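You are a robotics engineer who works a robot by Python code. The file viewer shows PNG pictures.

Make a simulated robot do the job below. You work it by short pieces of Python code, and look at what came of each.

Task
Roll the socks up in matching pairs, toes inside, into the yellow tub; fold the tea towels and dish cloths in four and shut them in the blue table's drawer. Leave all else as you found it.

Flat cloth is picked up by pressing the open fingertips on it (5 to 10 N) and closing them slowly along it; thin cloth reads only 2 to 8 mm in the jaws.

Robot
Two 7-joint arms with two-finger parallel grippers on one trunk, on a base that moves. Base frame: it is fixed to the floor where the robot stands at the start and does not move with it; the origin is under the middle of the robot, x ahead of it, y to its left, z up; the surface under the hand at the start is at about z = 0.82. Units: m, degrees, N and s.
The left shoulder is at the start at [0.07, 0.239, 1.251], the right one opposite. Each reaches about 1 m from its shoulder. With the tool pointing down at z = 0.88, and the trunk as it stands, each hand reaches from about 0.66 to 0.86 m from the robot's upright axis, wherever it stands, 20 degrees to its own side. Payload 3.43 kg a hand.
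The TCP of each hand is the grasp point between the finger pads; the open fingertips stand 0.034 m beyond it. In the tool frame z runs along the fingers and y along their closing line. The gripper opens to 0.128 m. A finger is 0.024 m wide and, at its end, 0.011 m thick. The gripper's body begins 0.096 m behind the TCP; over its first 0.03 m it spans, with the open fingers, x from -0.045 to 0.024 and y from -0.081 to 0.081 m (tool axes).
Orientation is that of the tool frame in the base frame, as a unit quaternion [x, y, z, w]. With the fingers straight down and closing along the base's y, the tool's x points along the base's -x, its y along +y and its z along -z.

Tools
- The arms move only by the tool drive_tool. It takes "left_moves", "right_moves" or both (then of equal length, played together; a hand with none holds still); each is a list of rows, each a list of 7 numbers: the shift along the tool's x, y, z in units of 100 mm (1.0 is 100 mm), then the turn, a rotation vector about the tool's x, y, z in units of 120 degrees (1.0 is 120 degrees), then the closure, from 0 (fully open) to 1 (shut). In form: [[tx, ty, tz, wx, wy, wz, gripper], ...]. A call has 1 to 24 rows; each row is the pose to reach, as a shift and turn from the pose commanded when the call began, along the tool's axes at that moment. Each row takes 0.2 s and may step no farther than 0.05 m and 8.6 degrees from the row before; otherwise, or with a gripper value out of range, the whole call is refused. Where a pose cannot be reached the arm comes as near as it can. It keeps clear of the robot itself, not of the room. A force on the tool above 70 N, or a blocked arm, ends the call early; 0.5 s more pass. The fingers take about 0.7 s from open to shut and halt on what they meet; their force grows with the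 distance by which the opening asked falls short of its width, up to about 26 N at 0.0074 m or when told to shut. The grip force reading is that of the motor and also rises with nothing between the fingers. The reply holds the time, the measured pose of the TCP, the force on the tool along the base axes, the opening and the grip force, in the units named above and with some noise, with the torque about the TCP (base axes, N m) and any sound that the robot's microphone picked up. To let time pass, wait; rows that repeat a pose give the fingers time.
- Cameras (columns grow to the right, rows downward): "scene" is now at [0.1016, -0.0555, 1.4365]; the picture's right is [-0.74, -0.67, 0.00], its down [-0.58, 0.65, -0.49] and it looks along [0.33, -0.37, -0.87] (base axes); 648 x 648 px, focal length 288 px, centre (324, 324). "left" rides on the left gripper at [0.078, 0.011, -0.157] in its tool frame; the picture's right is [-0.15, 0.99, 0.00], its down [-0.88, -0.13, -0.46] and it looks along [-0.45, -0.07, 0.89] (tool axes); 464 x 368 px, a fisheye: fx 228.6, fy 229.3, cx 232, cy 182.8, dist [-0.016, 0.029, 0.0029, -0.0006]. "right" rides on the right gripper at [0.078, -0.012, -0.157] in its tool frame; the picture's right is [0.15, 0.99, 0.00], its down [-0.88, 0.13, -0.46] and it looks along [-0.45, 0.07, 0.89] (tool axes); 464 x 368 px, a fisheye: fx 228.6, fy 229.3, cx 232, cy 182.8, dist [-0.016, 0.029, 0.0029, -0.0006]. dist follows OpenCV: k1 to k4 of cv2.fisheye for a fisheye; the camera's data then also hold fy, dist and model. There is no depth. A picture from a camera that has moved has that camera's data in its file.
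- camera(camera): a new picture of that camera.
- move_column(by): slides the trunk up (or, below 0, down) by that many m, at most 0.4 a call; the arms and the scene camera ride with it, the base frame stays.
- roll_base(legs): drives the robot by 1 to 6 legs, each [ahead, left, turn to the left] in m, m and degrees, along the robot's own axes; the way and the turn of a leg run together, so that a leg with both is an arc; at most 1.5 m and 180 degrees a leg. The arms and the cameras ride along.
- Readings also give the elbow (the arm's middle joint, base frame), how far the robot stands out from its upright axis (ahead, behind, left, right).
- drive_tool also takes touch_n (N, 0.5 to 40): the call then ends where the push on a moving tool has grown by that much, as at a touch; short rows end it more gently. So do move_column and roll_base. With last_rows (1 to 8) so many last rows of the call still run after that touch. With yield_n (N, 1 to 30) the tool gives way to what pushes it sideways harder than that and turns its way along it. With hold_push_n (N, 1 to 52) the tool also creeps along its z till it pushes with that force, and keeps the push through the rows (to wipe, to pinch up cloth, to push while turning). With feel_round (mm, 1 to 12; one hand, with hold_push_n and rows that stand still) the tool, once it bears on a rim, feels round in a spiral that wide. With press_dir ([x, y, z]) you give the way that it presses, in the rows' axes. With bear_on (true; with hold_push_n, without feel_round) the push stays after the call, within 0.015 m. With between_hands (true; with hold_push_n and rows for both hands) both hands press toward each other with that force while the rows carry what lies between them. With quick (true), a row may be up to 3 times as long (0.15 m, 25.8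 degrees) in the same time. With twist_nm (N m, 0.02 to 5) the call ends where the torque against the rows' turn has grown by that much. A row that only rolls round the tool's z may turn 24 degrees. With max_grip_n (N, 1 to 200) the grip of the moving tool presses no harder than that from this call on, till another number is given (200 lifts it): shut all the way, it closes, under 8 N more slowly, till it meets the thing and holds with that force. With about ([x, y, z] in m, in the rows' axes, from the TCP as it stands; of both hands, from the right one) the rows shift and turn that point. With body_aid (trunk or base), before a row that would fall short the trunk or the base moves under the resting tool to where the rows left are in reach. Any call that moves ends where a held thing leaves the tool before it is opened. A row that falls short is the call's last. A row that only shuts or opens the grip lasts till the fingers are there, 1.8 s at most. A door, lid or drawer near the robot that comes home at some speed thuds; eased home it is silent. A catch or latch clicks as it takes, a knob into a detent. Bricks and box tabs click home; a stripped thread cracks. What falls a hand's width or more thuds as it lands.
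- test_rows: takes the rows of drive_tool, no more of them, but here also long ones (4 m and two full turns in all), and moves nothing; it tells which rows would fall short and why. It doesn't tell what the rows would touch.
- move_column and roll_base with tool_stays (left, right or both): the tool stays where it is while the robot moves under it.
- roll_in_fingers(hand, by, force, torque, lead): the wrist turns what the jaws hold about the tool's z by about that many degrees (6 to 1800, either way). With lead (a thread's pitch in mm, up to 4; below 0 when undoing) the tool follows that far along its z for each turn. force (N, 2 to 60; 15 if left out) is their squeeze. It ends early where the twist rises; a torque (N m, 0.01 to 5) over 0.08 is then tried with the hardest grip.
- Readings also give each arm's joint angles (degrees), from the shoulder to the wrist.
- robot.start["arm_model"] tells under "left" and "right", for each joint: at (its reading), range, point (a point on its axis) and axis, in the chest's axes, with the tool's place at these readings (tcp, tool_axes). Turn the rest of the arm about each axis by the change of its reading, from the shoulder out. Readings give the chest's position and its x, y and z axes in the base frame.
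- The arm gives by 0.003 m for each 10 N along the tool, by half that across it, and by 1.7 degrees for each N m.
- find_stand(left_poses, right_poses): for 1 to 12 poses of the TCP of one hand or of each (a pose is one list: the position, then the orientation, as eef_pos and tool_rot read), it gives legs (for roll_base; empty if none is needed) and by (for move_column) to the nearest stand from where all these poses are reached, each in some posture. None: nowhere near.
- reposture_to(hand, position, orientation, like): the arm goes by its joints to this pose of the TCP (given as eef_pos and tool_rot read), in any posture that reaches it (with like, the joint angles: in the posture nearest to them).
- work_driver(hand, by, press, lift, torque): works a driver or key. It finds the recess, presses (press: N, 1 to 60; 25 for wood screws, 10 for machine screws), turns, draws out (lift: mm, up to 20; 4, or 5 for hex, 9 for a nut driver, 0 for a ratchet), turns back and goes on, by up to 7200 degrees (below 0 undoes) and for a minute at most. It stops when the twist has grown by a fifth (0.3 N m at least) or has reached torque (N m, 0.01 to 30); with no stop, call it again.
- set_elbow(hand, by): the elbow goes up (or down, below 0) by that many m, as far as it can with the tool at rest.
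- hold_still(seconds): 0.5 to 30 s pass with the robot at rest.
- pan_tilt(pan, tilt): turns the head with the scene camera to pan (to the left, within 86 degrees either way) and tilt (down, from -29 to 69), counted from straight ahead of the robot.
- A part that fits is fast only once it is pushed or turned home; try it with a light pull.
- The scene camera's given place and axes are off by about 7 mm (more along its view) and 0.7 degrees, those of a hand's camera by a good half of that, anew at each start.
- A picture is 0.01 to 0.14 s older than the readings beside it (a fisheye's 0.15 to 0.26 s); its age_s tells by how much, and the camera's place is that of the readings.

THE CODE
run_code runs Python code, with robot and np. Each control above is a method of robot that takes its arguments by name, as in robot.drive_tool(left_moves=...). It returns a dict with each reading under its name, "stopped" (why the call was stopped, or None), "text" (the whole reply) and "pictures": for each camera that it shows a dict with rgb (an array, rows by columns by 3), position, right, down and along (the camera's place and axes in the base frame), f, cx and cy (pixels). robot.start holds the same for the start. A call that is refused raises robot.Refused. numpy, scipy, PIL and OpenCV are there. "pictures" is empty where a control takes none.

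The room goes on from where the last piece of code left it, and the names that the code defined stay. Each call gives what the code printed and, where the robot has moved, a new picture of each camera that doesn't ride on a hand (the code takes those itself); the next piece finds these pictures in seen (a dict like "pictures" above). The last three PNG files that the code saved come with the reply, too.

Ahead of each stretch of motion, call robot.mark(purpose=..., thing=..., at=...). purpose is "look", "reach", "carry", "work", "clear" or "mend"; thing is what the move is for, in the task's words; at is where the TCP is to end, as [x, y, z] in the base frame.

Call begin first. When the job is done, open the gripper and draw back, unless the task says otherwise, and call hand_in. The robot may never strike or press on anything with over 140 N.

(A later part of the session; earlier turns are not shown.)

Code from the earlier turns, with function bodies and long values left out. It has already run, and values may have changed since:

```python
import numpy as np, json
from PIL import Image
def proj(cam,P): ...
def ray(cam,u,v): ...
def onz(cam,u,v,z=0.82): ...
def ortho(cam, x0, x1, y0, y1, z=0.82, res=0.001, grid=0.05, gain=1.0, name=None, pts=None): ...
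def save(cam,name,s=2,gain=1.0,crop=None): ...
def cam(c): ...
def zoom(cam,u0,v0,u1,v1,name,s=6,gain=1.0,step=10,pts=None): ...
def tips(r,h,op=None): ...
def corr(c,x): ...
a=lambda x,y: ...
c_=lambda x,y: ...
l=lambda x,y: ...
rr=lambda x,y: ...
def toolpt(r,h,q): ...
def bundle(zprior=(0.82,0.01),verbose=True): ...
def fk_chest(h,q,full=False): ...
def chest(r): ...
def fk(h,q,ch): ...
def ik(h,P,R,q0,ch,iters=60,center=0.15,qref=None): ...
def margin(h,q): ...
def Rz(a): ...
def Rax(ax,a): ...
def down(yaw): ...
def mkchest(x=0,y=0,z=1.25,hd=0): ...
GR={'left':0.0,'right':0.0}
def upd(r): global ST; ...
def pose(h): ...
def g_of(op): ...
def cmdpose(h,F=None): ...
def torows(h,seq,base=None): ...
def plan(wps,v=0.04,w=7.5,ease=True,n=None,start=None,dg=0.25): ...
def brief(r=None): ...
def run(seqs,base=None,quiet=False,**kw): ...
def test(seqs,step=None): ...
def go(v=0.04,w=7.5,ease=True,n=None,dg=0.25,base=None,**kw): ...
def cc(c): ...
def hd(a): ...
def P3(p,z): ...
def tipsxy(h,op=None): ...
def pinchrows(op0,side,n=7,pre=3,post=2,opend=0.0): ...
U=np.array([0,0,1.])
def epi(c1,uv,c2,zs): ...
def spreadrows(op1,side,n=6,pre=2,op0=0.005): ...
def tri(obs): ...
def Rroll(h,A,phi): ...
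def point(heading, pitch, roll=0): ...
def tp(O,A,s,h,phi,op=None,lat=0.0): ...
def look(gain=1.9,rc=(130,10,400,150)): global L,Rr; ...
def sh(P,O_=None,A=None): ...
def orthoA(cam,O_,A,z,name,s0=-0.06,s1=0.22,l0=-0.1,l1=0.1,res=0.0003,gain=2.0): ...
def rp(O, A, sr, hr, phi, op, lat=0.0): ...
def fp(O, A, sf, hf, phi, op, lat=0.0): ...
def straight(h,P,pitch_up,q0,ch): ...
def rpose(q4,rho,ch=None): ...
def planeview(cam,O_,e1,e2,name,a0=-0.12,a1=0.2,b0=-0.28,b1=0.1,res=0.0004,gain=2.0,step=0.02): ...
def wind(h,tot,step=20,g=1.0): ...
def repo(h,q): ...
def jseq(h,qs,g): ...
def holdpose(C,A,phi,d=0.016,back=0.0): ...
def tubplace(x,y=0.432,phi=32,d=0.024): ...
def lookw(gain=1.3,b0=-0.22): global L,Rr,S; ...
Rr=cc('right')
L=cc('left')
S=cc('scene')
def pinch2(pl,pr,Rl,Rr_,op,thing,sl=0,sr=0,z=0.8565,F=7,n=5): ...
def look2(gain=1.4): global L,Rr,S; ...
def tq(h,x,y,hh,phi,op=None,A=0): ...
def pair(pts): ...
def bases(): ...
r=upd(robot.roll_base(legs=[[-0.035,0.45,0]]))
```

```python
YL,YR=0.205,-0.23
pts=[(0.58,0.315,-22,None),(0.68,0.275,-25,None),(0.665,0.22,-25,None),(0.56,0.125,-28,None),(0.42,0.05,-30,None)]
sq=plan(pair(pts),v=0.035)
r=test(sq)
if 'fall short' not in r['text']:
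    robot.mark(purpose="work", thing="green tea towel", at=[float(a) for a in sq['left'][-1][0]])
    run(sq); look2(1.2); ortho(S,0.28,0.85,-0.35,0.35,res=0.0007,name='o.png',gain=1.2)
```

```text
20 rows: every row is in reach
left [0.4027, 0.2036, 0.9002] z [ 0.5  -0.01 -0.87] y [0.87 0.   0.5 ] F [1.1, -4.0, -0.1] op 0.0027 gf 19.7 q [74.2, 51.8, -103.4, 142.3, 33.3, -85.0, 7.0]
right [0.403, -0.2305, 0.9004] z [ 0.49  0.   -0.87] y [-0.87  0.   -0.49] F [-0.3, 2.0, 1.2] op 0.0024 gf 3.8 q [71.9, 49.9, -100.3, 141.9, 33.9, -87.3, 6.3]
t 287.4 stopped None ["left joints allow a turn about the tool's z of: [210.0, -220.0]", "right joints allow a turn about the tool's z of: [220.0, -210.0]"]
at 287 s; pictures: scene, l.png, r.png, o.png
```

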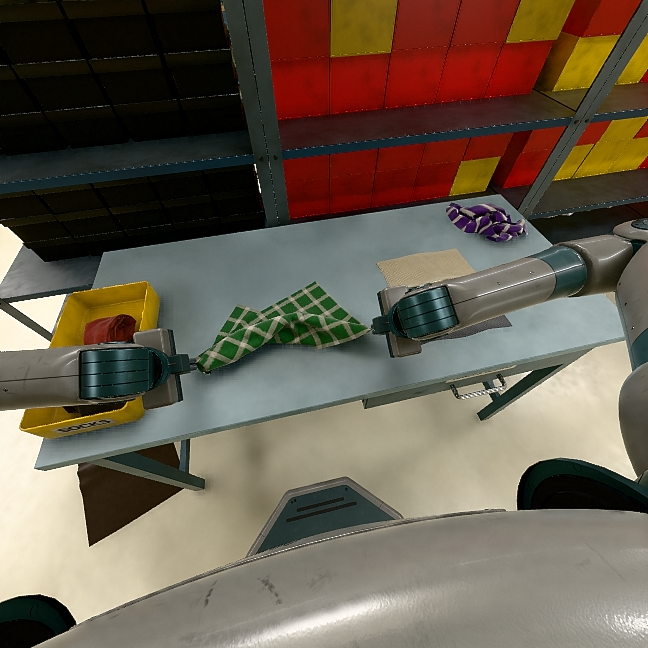

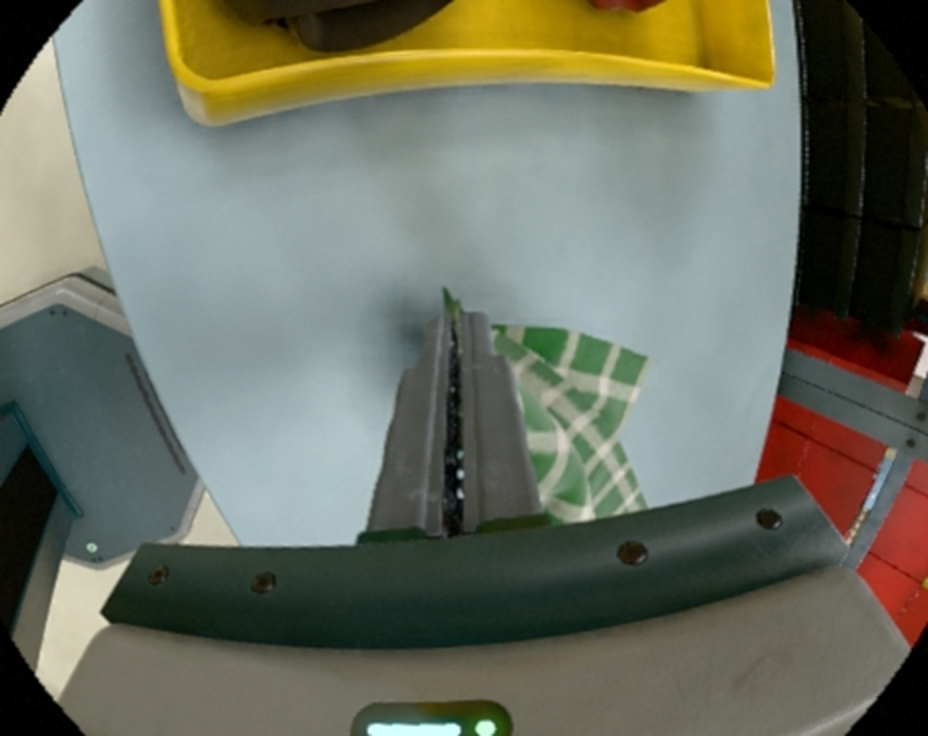

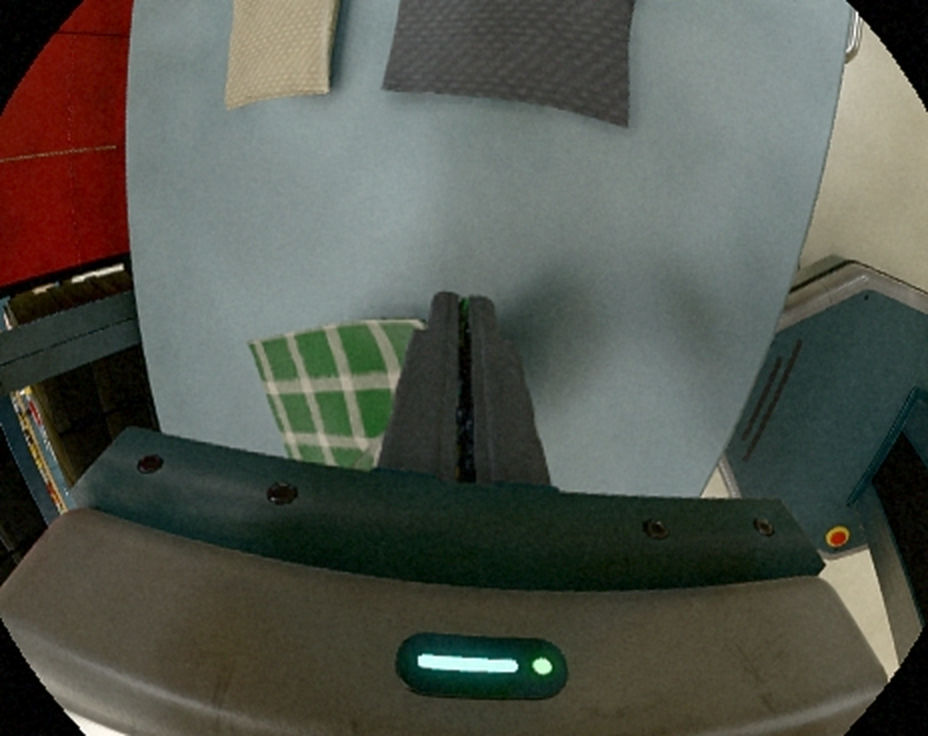

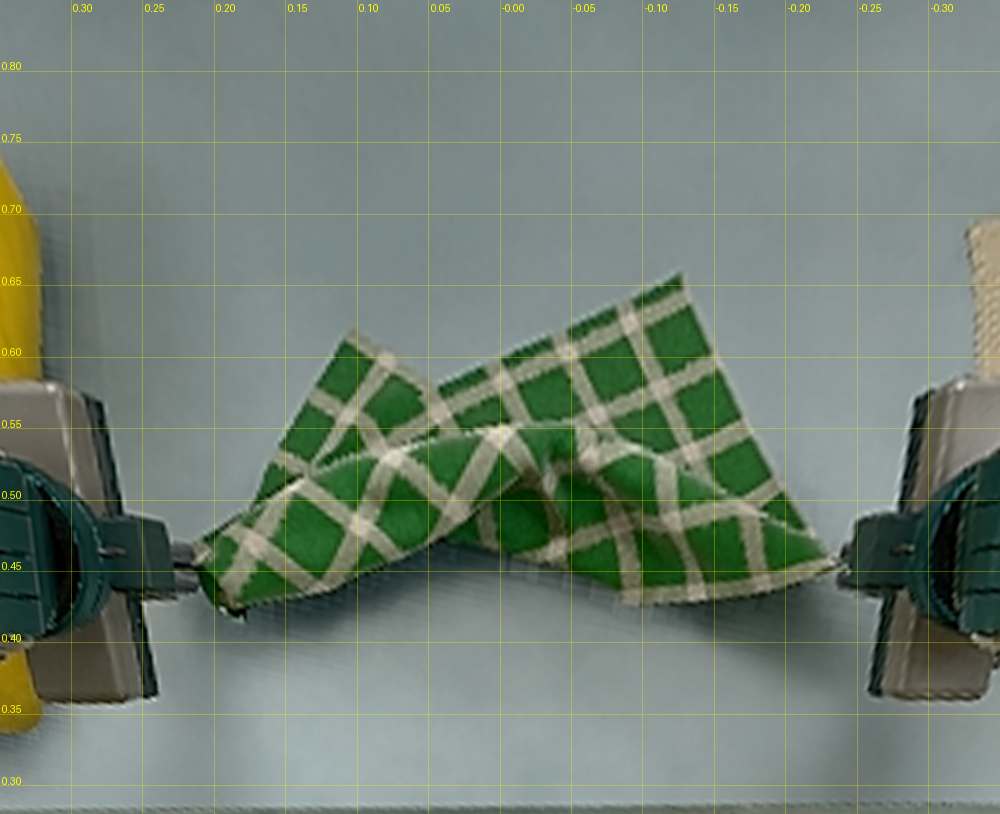

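```python
Dc=np.array([0.658,-0.127]); 
eA=hd(114.5)[:2]; eB=hd(206)[:2]
pD=Dc+0.017*eA+0.026*eB; print(pD)
RD=Rroll('right',25,0)
sq=plan(dict(right=[tq('right',0.415,-0.238,0.056,-30,0.02),tq('right',0.45,-0.255,0.11,-22,0.04),(P3(pD+np.array([-0.06,-0.03]),0.95),Rroll('right',18,-6),0.04),(P3(pD,0.90),RD,0.04)]),v=0.035,dg=0.12)
r=test(sq)
if 'fall short' not in r['text']:
    robot.mark(purpose="reach", thing="green tea towel", at=list(P3(pD,0.8565)))
    run(sq); look2(1.2); ortho(S,0.28,0.85,-0.35,0.35,res=0.0007,name='o.png',gain=1.2,pts=[pD])
    ortho(Rr,0.55,0.73,-0.22,-0.02,res=0.00025,grid=0.02,name='o2.png',gain=1.3,pts=[pD])
```

```text
[ 0.62758157 -0.12292831]
38 rows: every row is in reach
left [0.4025, 0.2031, 0.8993] z [ 0.5  -0.01 -0.87] y [0.87 0.   0.5 ] F [1.3, -4.1, -0.4] op 0.0027 gf 19.4 q [73.9, 51.7, -103.3, 142.4, 33.1, -85.3, 7.2]
right [0.6276, -0.1221, 0.8991] z [-0. -0. -1.] y [-0.91 -0.43  0.  ] F [0.0, -0.3, 2.4] op 0.039 gf 0.0 q [96.5, 15.3, -122.0, 73.8, 105.8, -63.2, -62.4]
t 296.7 stopped None ["right joints allow a turn about the tool's z of: [240.0, -110.0]"]
at 297 s; pictures: scene, r.png, o.png, o2.png
```

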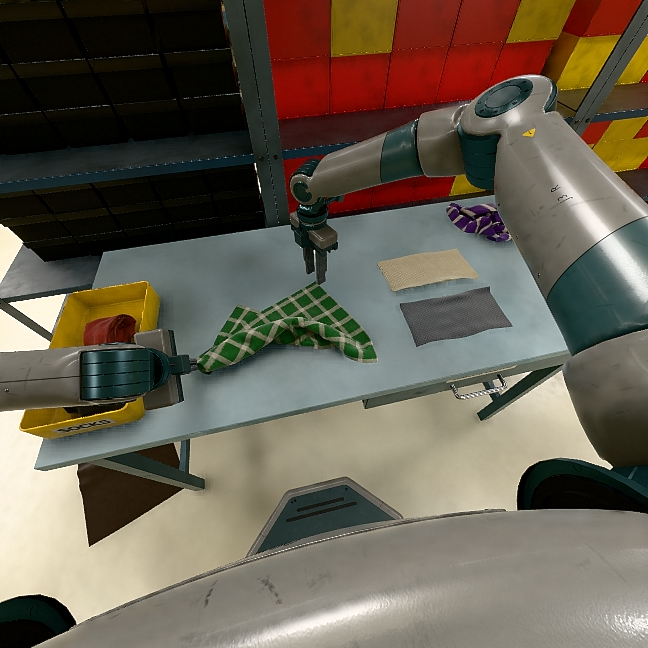

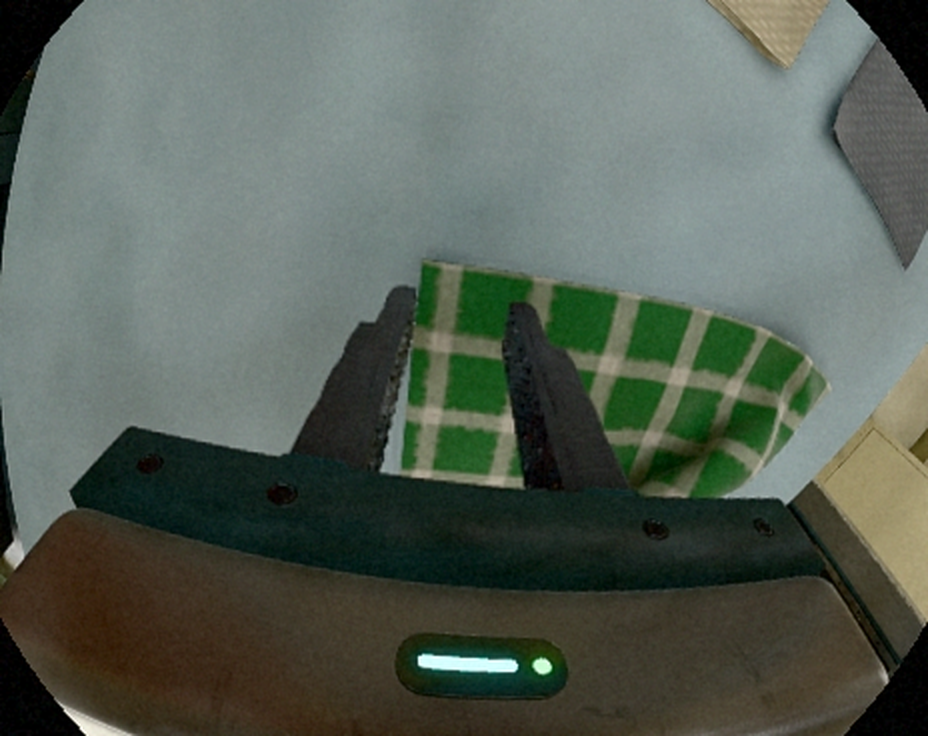

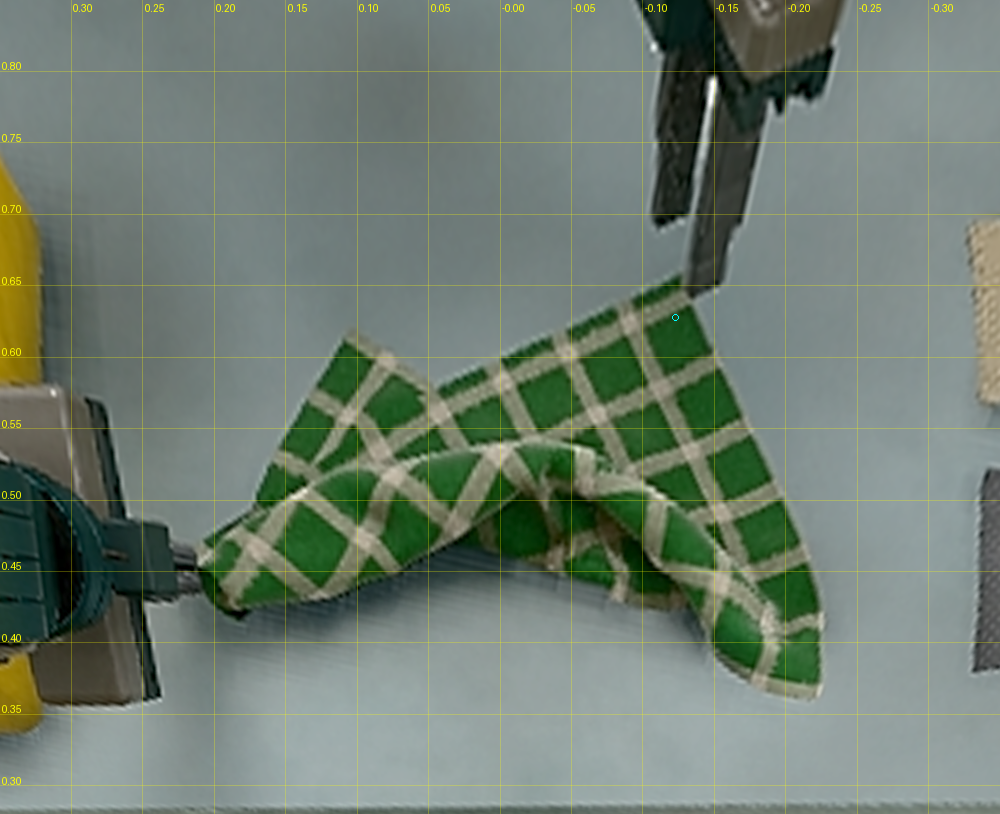

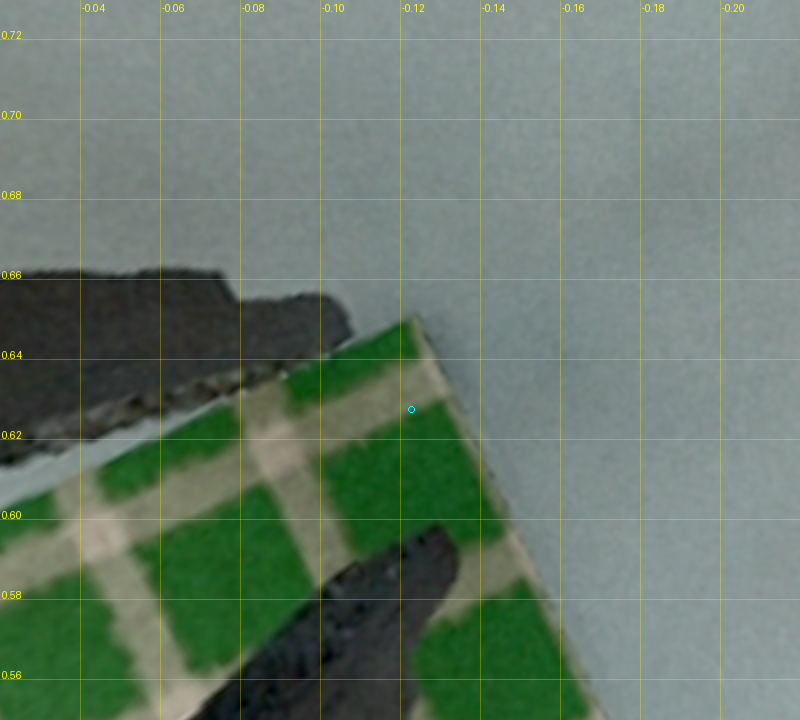

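```python
RD=np.diag([-1.,1,-1])
print(np.round(Rroll('right',25,0),2), np.round(pose('right')[1],2), np.round(Rroll('left',0,-30),2), np.round(pose('left')[1],2))
import types
used=set()
for k,f in list(globals().items()):
    if isinstance(f,types.FunctionType) and f.__globals__ is globals():
        def names(co):
            s=set(co.co_names)
            for c in co.co_consts:
                if isinstance(c,types.CodeType): s|=names(c)
            return s
        used|={n for n in names(f.__code__) if n in globals()}
print(sorted(used))
```

```text
[[ 0.42 -0.91  0.  ]
 [-0.91 -0.42  0.  ]
 [ 0.    0.   -1.  ]] [[ 0.43 -0.91 -0.  ]
 [-0.91 -0.43 -0.  ]
 [ 0.    0.   -1.  ]] [[-0.    0.87  0.5 ]
 [ 1.    0.   -0.  ]
 [-0.    0.5  -0.87]] [[ 0.    0.87  0.5 ]
 [ 1.    0.   -0.01]
 [-0.01  0.5  -0.87]]
['AF', 'AM', 'CAL', 'GR', 'HW', 'Image', 'ImageDraw', 'KN', 'L', 'O', 'OBS', 'P3', 'PL0', 'PR0', 'PchipInterpolator', 'RD', 'Rax', 'RcR', 'Rot', 'Rr', 'Rroll', 'RtL', 'Rz', 'S', 'ST', 'Slerp', 'T', 'U', 'W', 'YL', 'YR', 'ZS', 'brief', 'cc', 'chest', 'cmdpose', 'corr', 'cv2', 'down', 'fk', 'fk_chest', 'g_of', 'go', 'hd', 'holdpose', 'least_squares', 'np', 'onz', 'pinchrows', 'plan', 'planeview', 'pose', 'proj', 'ray', 'robot', 'run', 'save', 'torows', 'tp', 'tq', 'upd', 'zoom']
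at 297 s; pictures: none, as the robot has not moved
```

```python
pD=np.array([0.6505,-0.1235])+0.016*eA+0.027*eB
r=pinch2(None,pD,None,Rroll('right',25,0),0.04,"green tea towel")
Rr=cc('right'); save(Rr,'r.png',gain=1.3)
```

```text
left [0.4023, 0.2031, 0.8994] z [ 0.5  -0.01 -0.87] y [0.87 0.   0.5 ] F [1.0, -4.0, -0.5] op 0.0027 gf 19.4 q [74.0, 51.7, -103.3, 142.4, 33.2, -85.3, 7.1]
right [0.6198, -0.1218, 0.8552] z [-0.  0. -1.] y [-0.91 -0.43  0.  ] F [-1.3, -1.2, 7.6] op 0.0024 gf 24.0 q [93.0, 14.8, -123.2, 73.2, 103.5, -60.0, -61.4]
t 301.4 stopped None ['left_mean force: [1.22, -4.17, -0.36]', 'right_mean force: [-0.75, -0.51, 6.12]', "right joints allow a turn about the tool's z of: [240.0, -110.0]"]
at 301 s; pictures: scene, r.png
```

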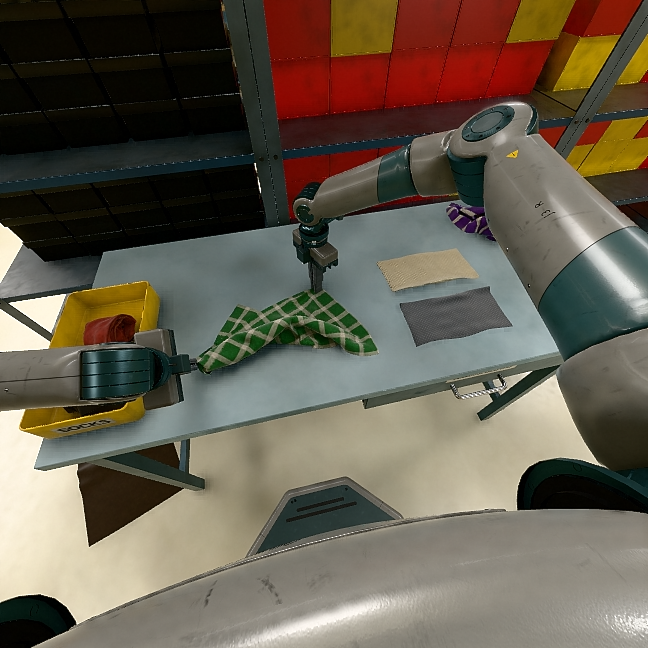

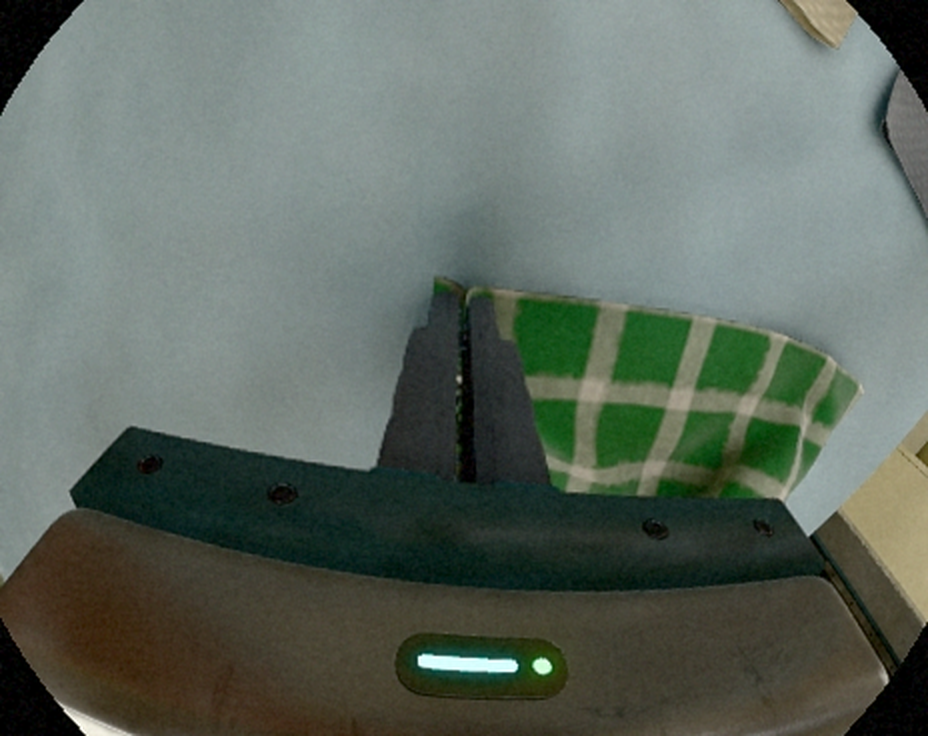

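```python
sq=plan(dict(left=[tq('left',0.44,0.20,0.10,-28),tq('left',0.54,0.19,0.26,-22),tq('left',0.64,0.18,0.365,-20)],
             right=[tq('right',0.615,-0.125,0.07,-3,A=22),tq('right',0.62,-0.165,0.25,-12,A=10),tq('right',0.64,-0.19,0.365,-20)]),v=0.035)
r=test(sq)
if 'fall short' not in r['text'] and len(sq['left'])<20:
    robot.mark(purpose="work", thing="green tea towel", at=[float(a) for a in sq['left'][-1][0]])
    run(sq,base={'right':cmdpose('right',[0,0,6])}); look2(1.2); save(S,'s.png')
```

```text
13 rows: every row is in reach
left [0.6275, 0.1776, 1.218] z [ 0.35  0.   -0.94] y [ 0.94 -0.    0.35] F [0.3, -2.9, -0.7] op 0.0027 gf 19.6 q [106.5, 35.6, -85.4, 93.3, 86.4, -92.5, -32.8]
right [0.6271, -0.1922, 1.2161] z [ 0.35  0.   -0.94] y [-0.94  0.   -0.35] F [0.7, 1.9, 1.1] op 0.0024 gf 23.7 q [127.6, 28.9, -119.4, 92.5, 105.1, -69.0, -33.1]
t 305.0 stopped None ["left joints allow a turn about the tool's z of: [130.0, -200.0]", "right joints allow a turn about the tool's z of: [210.0, -140.0]"]
at 308 s; pictures: scene, l.png, r.png, s.png
```

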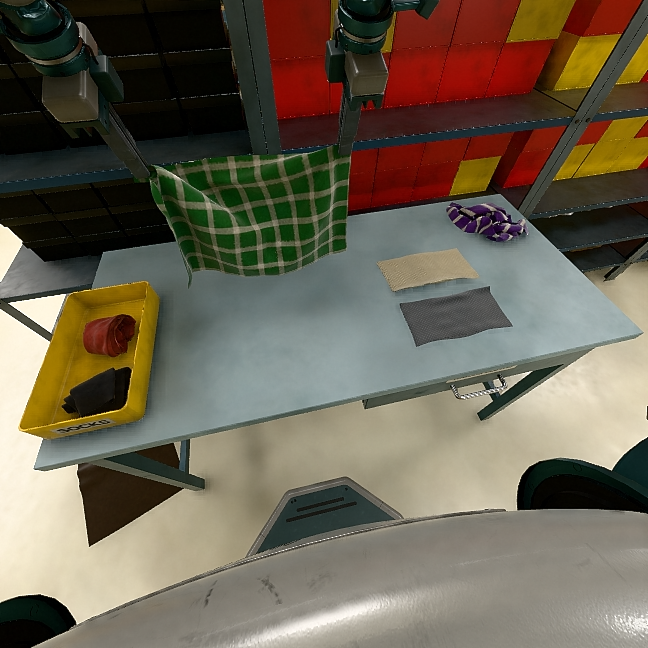

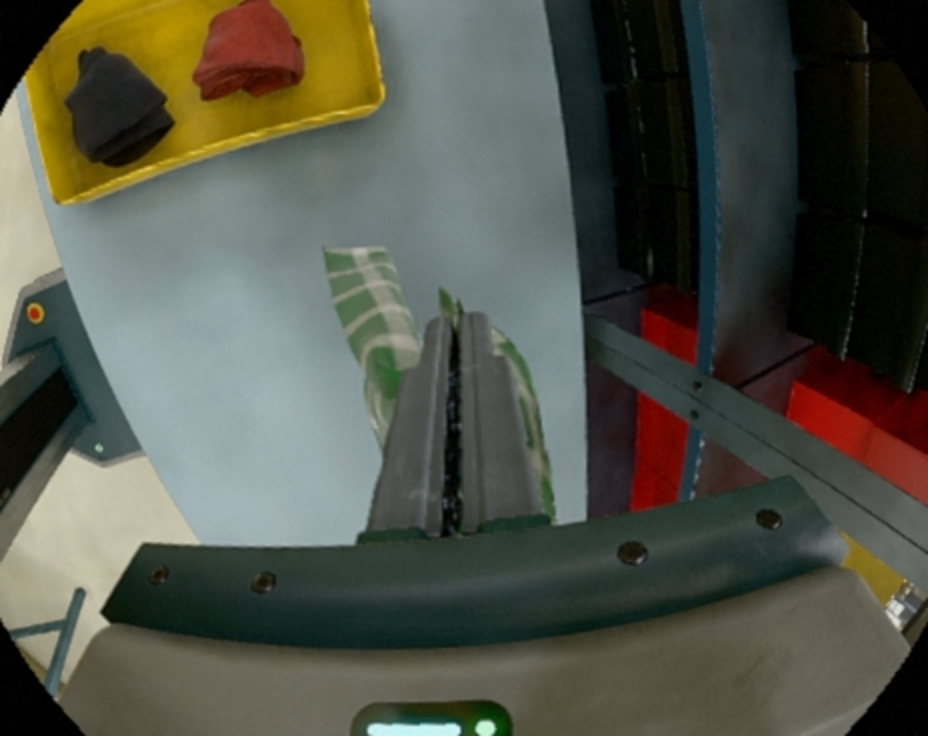

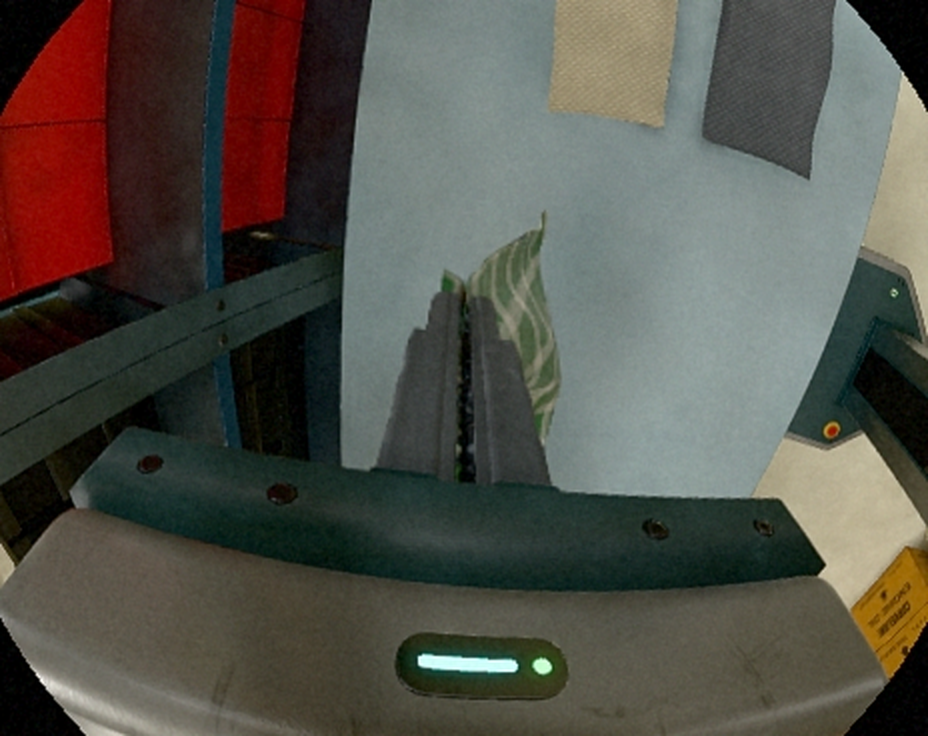

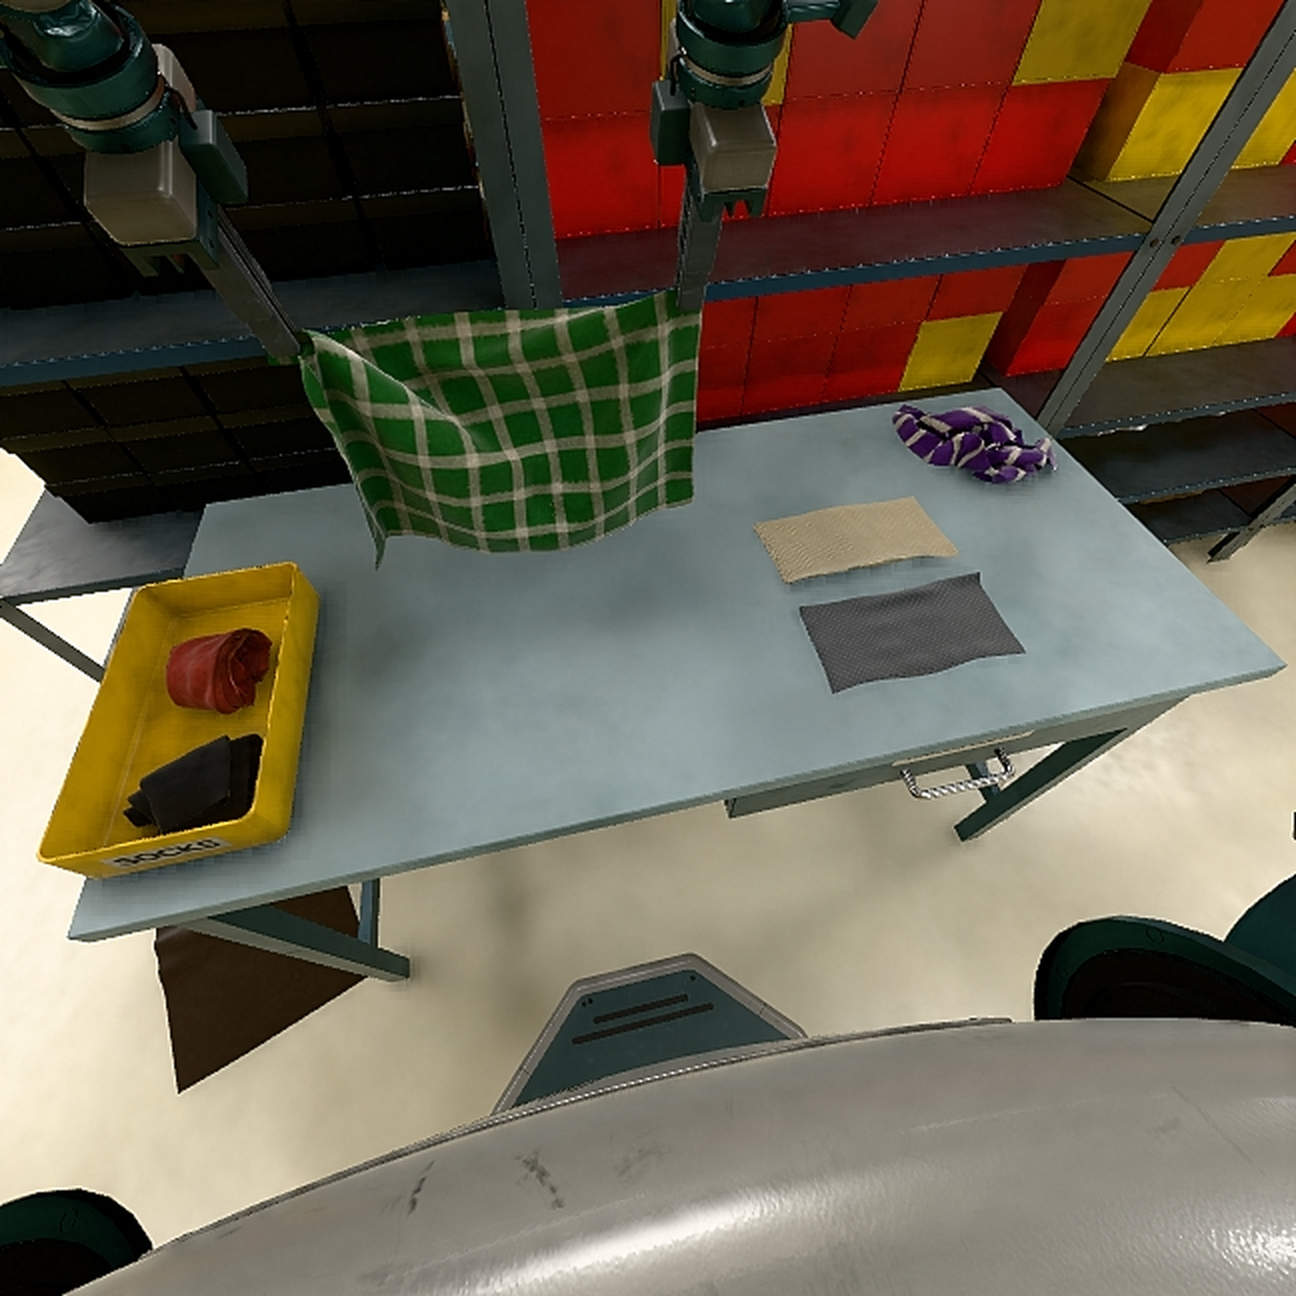

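```python
planeview(S,np.array([0.635,0,1.185]),np.array([0,-1.,0]),U,'p.png',a0=-0.26,a1=0.26,b0=-0.42,b1=0.06,res=0.0005,gain=1.3,step=0.04)
print('C',tri([(S,(188.5,284.5)),(L,(161.5,122.5))]))
print('B',tri([(S,(346.5,250.5)),(Rr,(272.5,105))]))
```

```text
C (array([0.59796993, 0.19428933, 0.94254166]), [array([-1.2,  0.8]), array([1.3, 1.4])])
B (array([ 0.65244106, -0.21560358,  0.92426535]), [array([0.2, 0. ]), array([-0.1,  0.2])])
at 308 s; pictures: p.png
```

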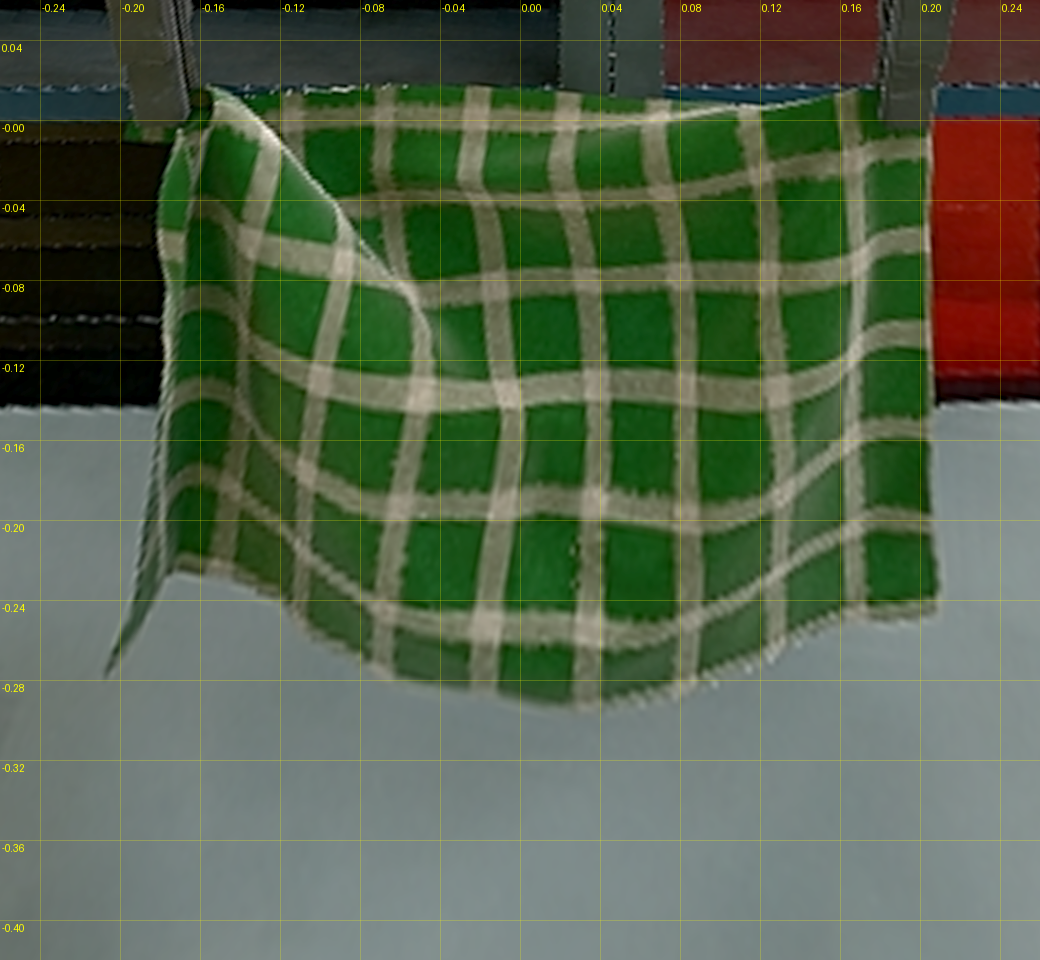

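```python
YL,YR=0.187,-0.198
pts=[(0.50,0.33,-12,None),(0.375,0.29,-5,None),(0.375,0.235,-2,None),(0.44,0.17,3,None),(0.55,0.085,6,None),(0.64,0.025,3,None),(0.695,0.006,0,None)]
sq=plan(pair(pts),v=0.032)
r=test(sq)
if 'fall short' not in r['text'] and len(sq['left'])<30:
    robot.mark(purpose="work", thing="green tea towel", at=[float(a) for a in sq['left'][-1][0]])
    run(sq); look2(1.2); ortho(S,0.28,0.85,-0.35,0.35,res=0.0007,name='o.png',gain=1.2)
```

```text
24 rows: every row is in reach
left [0.694, 0.1867, 0.8614] z [-0.01  0.   -1.  ] y [ 1.    0.   -0.01] F [-0.5, -1.1, 2.5] op 0.003 gf 19.6 q [79.0, 21.1, -93.0, 54.1, 85.8, -78.6, -56.1]
right [0.6951, -0.1967, 0.8606] z [-0. -0. -1.] y [-1. -0.  0.] F [-0.4, 0.3, 1.5] op 0.0024 gf 24.1 q [88.7, 15.5, -118.6, 53.0, 107.3, -66.4, -56.1]
t 313.2 stopped None ["left joints allow a turn about the tool's z of: [110.0, -230.0]", "right joints allow a turn about the tool's z of: [230.0, -110.0]"]
at 313 s; pictures: scene, l.png, r.png, o.png
```

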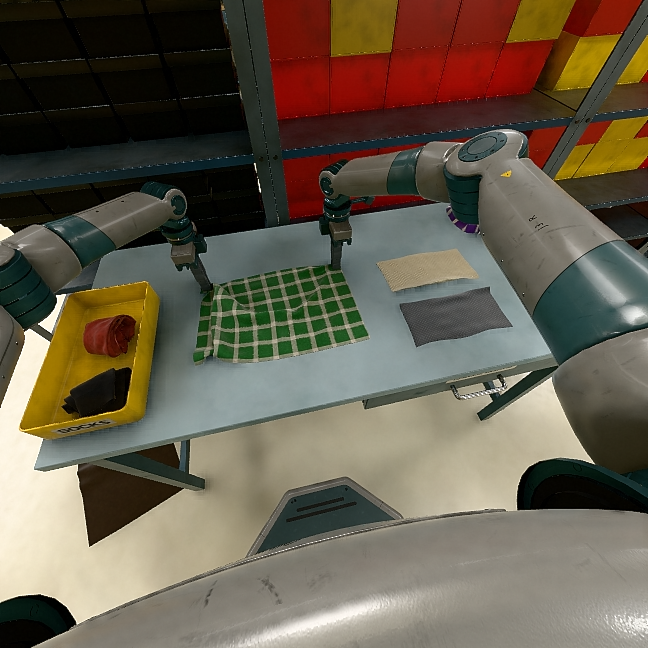

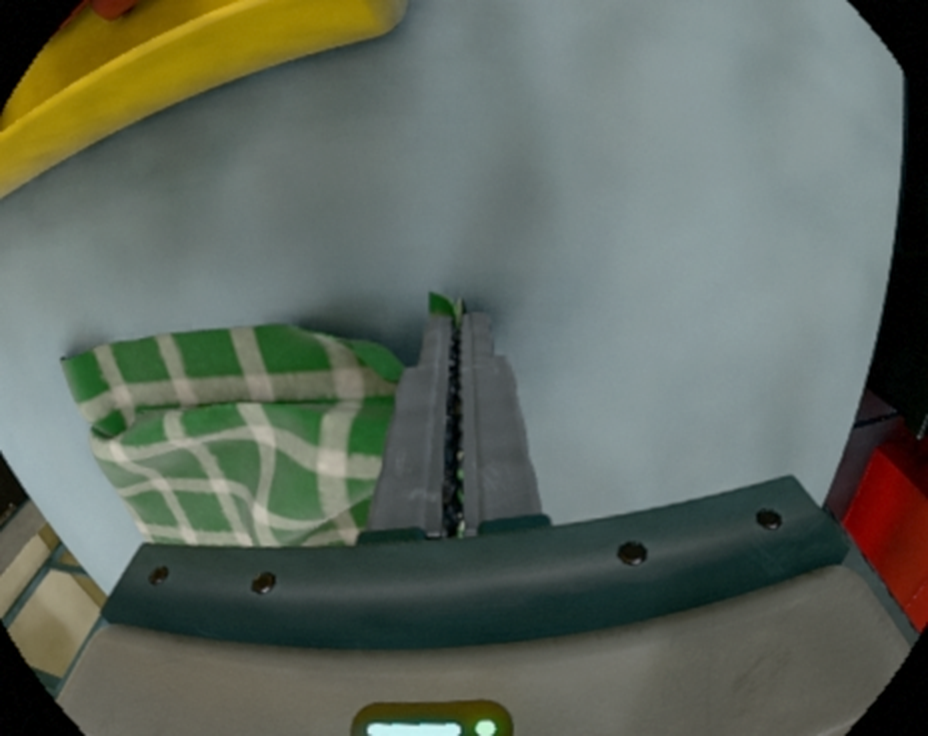

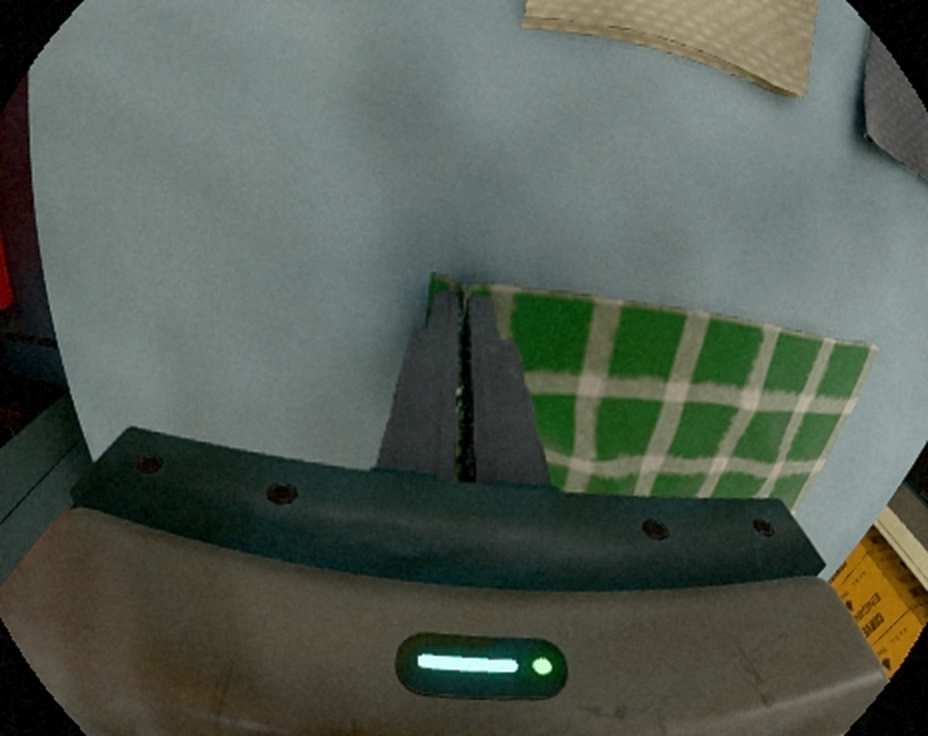

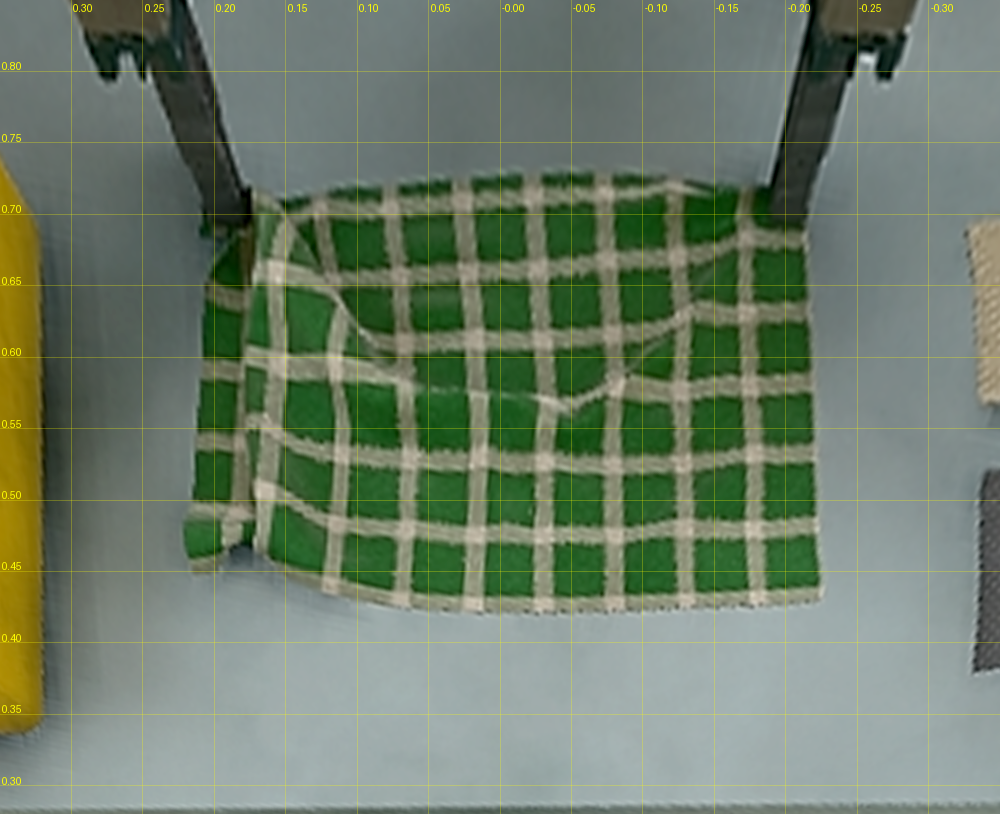

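```python
robot.mark(purpose="clear", thing="green tea towel", at=[0.712,0.187,0.856])
r=upd(robot.drive_tool(left_moves=spreadrows(0.04,1,n=5,pre=2),right_moves=spreadrows(0.04,-1,n=5,pre=2),hold_push_n=4)); GR['left']=GR['right']=g_of(0.04); brief()
robot.mark(purpose="reach", thing="green tea towel", at=[0.59,0.195,0.8565])
sq=plan(dict(left=[tq('left',0.71,0.189,0.04,0),tq('left',0.67,0.195,0.075,0),tq('left',0.595,0.20,0.06,0)],
             right=[tq('right',0.71,-0.198,0.04,0),tq('right',0.67,-0.2,0.075,0),tq('right',0.58,-0.2,0.06,0)]),v=0.035)
run(sq,base={h:cmdpose(h,[0,0,3]) for h in ('left','right')}); look2(1.2); ortho(S,0.28,0.85,-0.35,0.35,res=0.0007,name='o.png',gain=1.2)
```

```text
left [0.7112, 0.1876, 0.8592] z [-0.01  0.   -1.  ] y [ 1.    0.   -0.01] F [0.2, -1.7, 0.7] op 0.0399 gf 0.1 q [78.8, 18.3, -92.3, 47.6, 85.8, -78.5, -59.6]
right [0.7131, -0.1971, 0.859] z [-0. -0. -1.] y [-1. -0.  0.] F [-0.6, 0.1, 0.5] op 0.0396 gf 0.1 q [86.9, 12.9, -117.1, 45.5, 107.9, -68.2, -60.5]
t 315.1 stopped None ["left joints allow a turn about the tool's z of: [110.0, -230.0]", "right joints allow a turn about the tool's z of: [240.0, -110.0]"]
left [0.5955, 0.2001, 0.9155] z [ 0. -0. -1.] y [ 1.  0. -0.] F [0.1, -1.2, 0.1] op 0.0399 gf 0.2 q [82.4, 35.8, -92.7, 87.2, 84.1, -82.3, -37.6]
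right [0.5796, -0.2003, 0.9152] z [ 0.    0.01 -1.  ] y [-1.    0.01 -0.  ] F [0.0, -0.2, 1.3] op 0.0396 gf 0.1 q [99.7, 28.4, -121.6, 90.2, 99.2, -62.9, -32.6]
t 317.1 stopped None ["left joints allow a turn about the tool's z of: [130.0, -210.0]", "right joints allow a turn about the tool's z of: [210.0, -140.0]"]
at 317 s; pictures: scene, l.png, r.png, o.png
```

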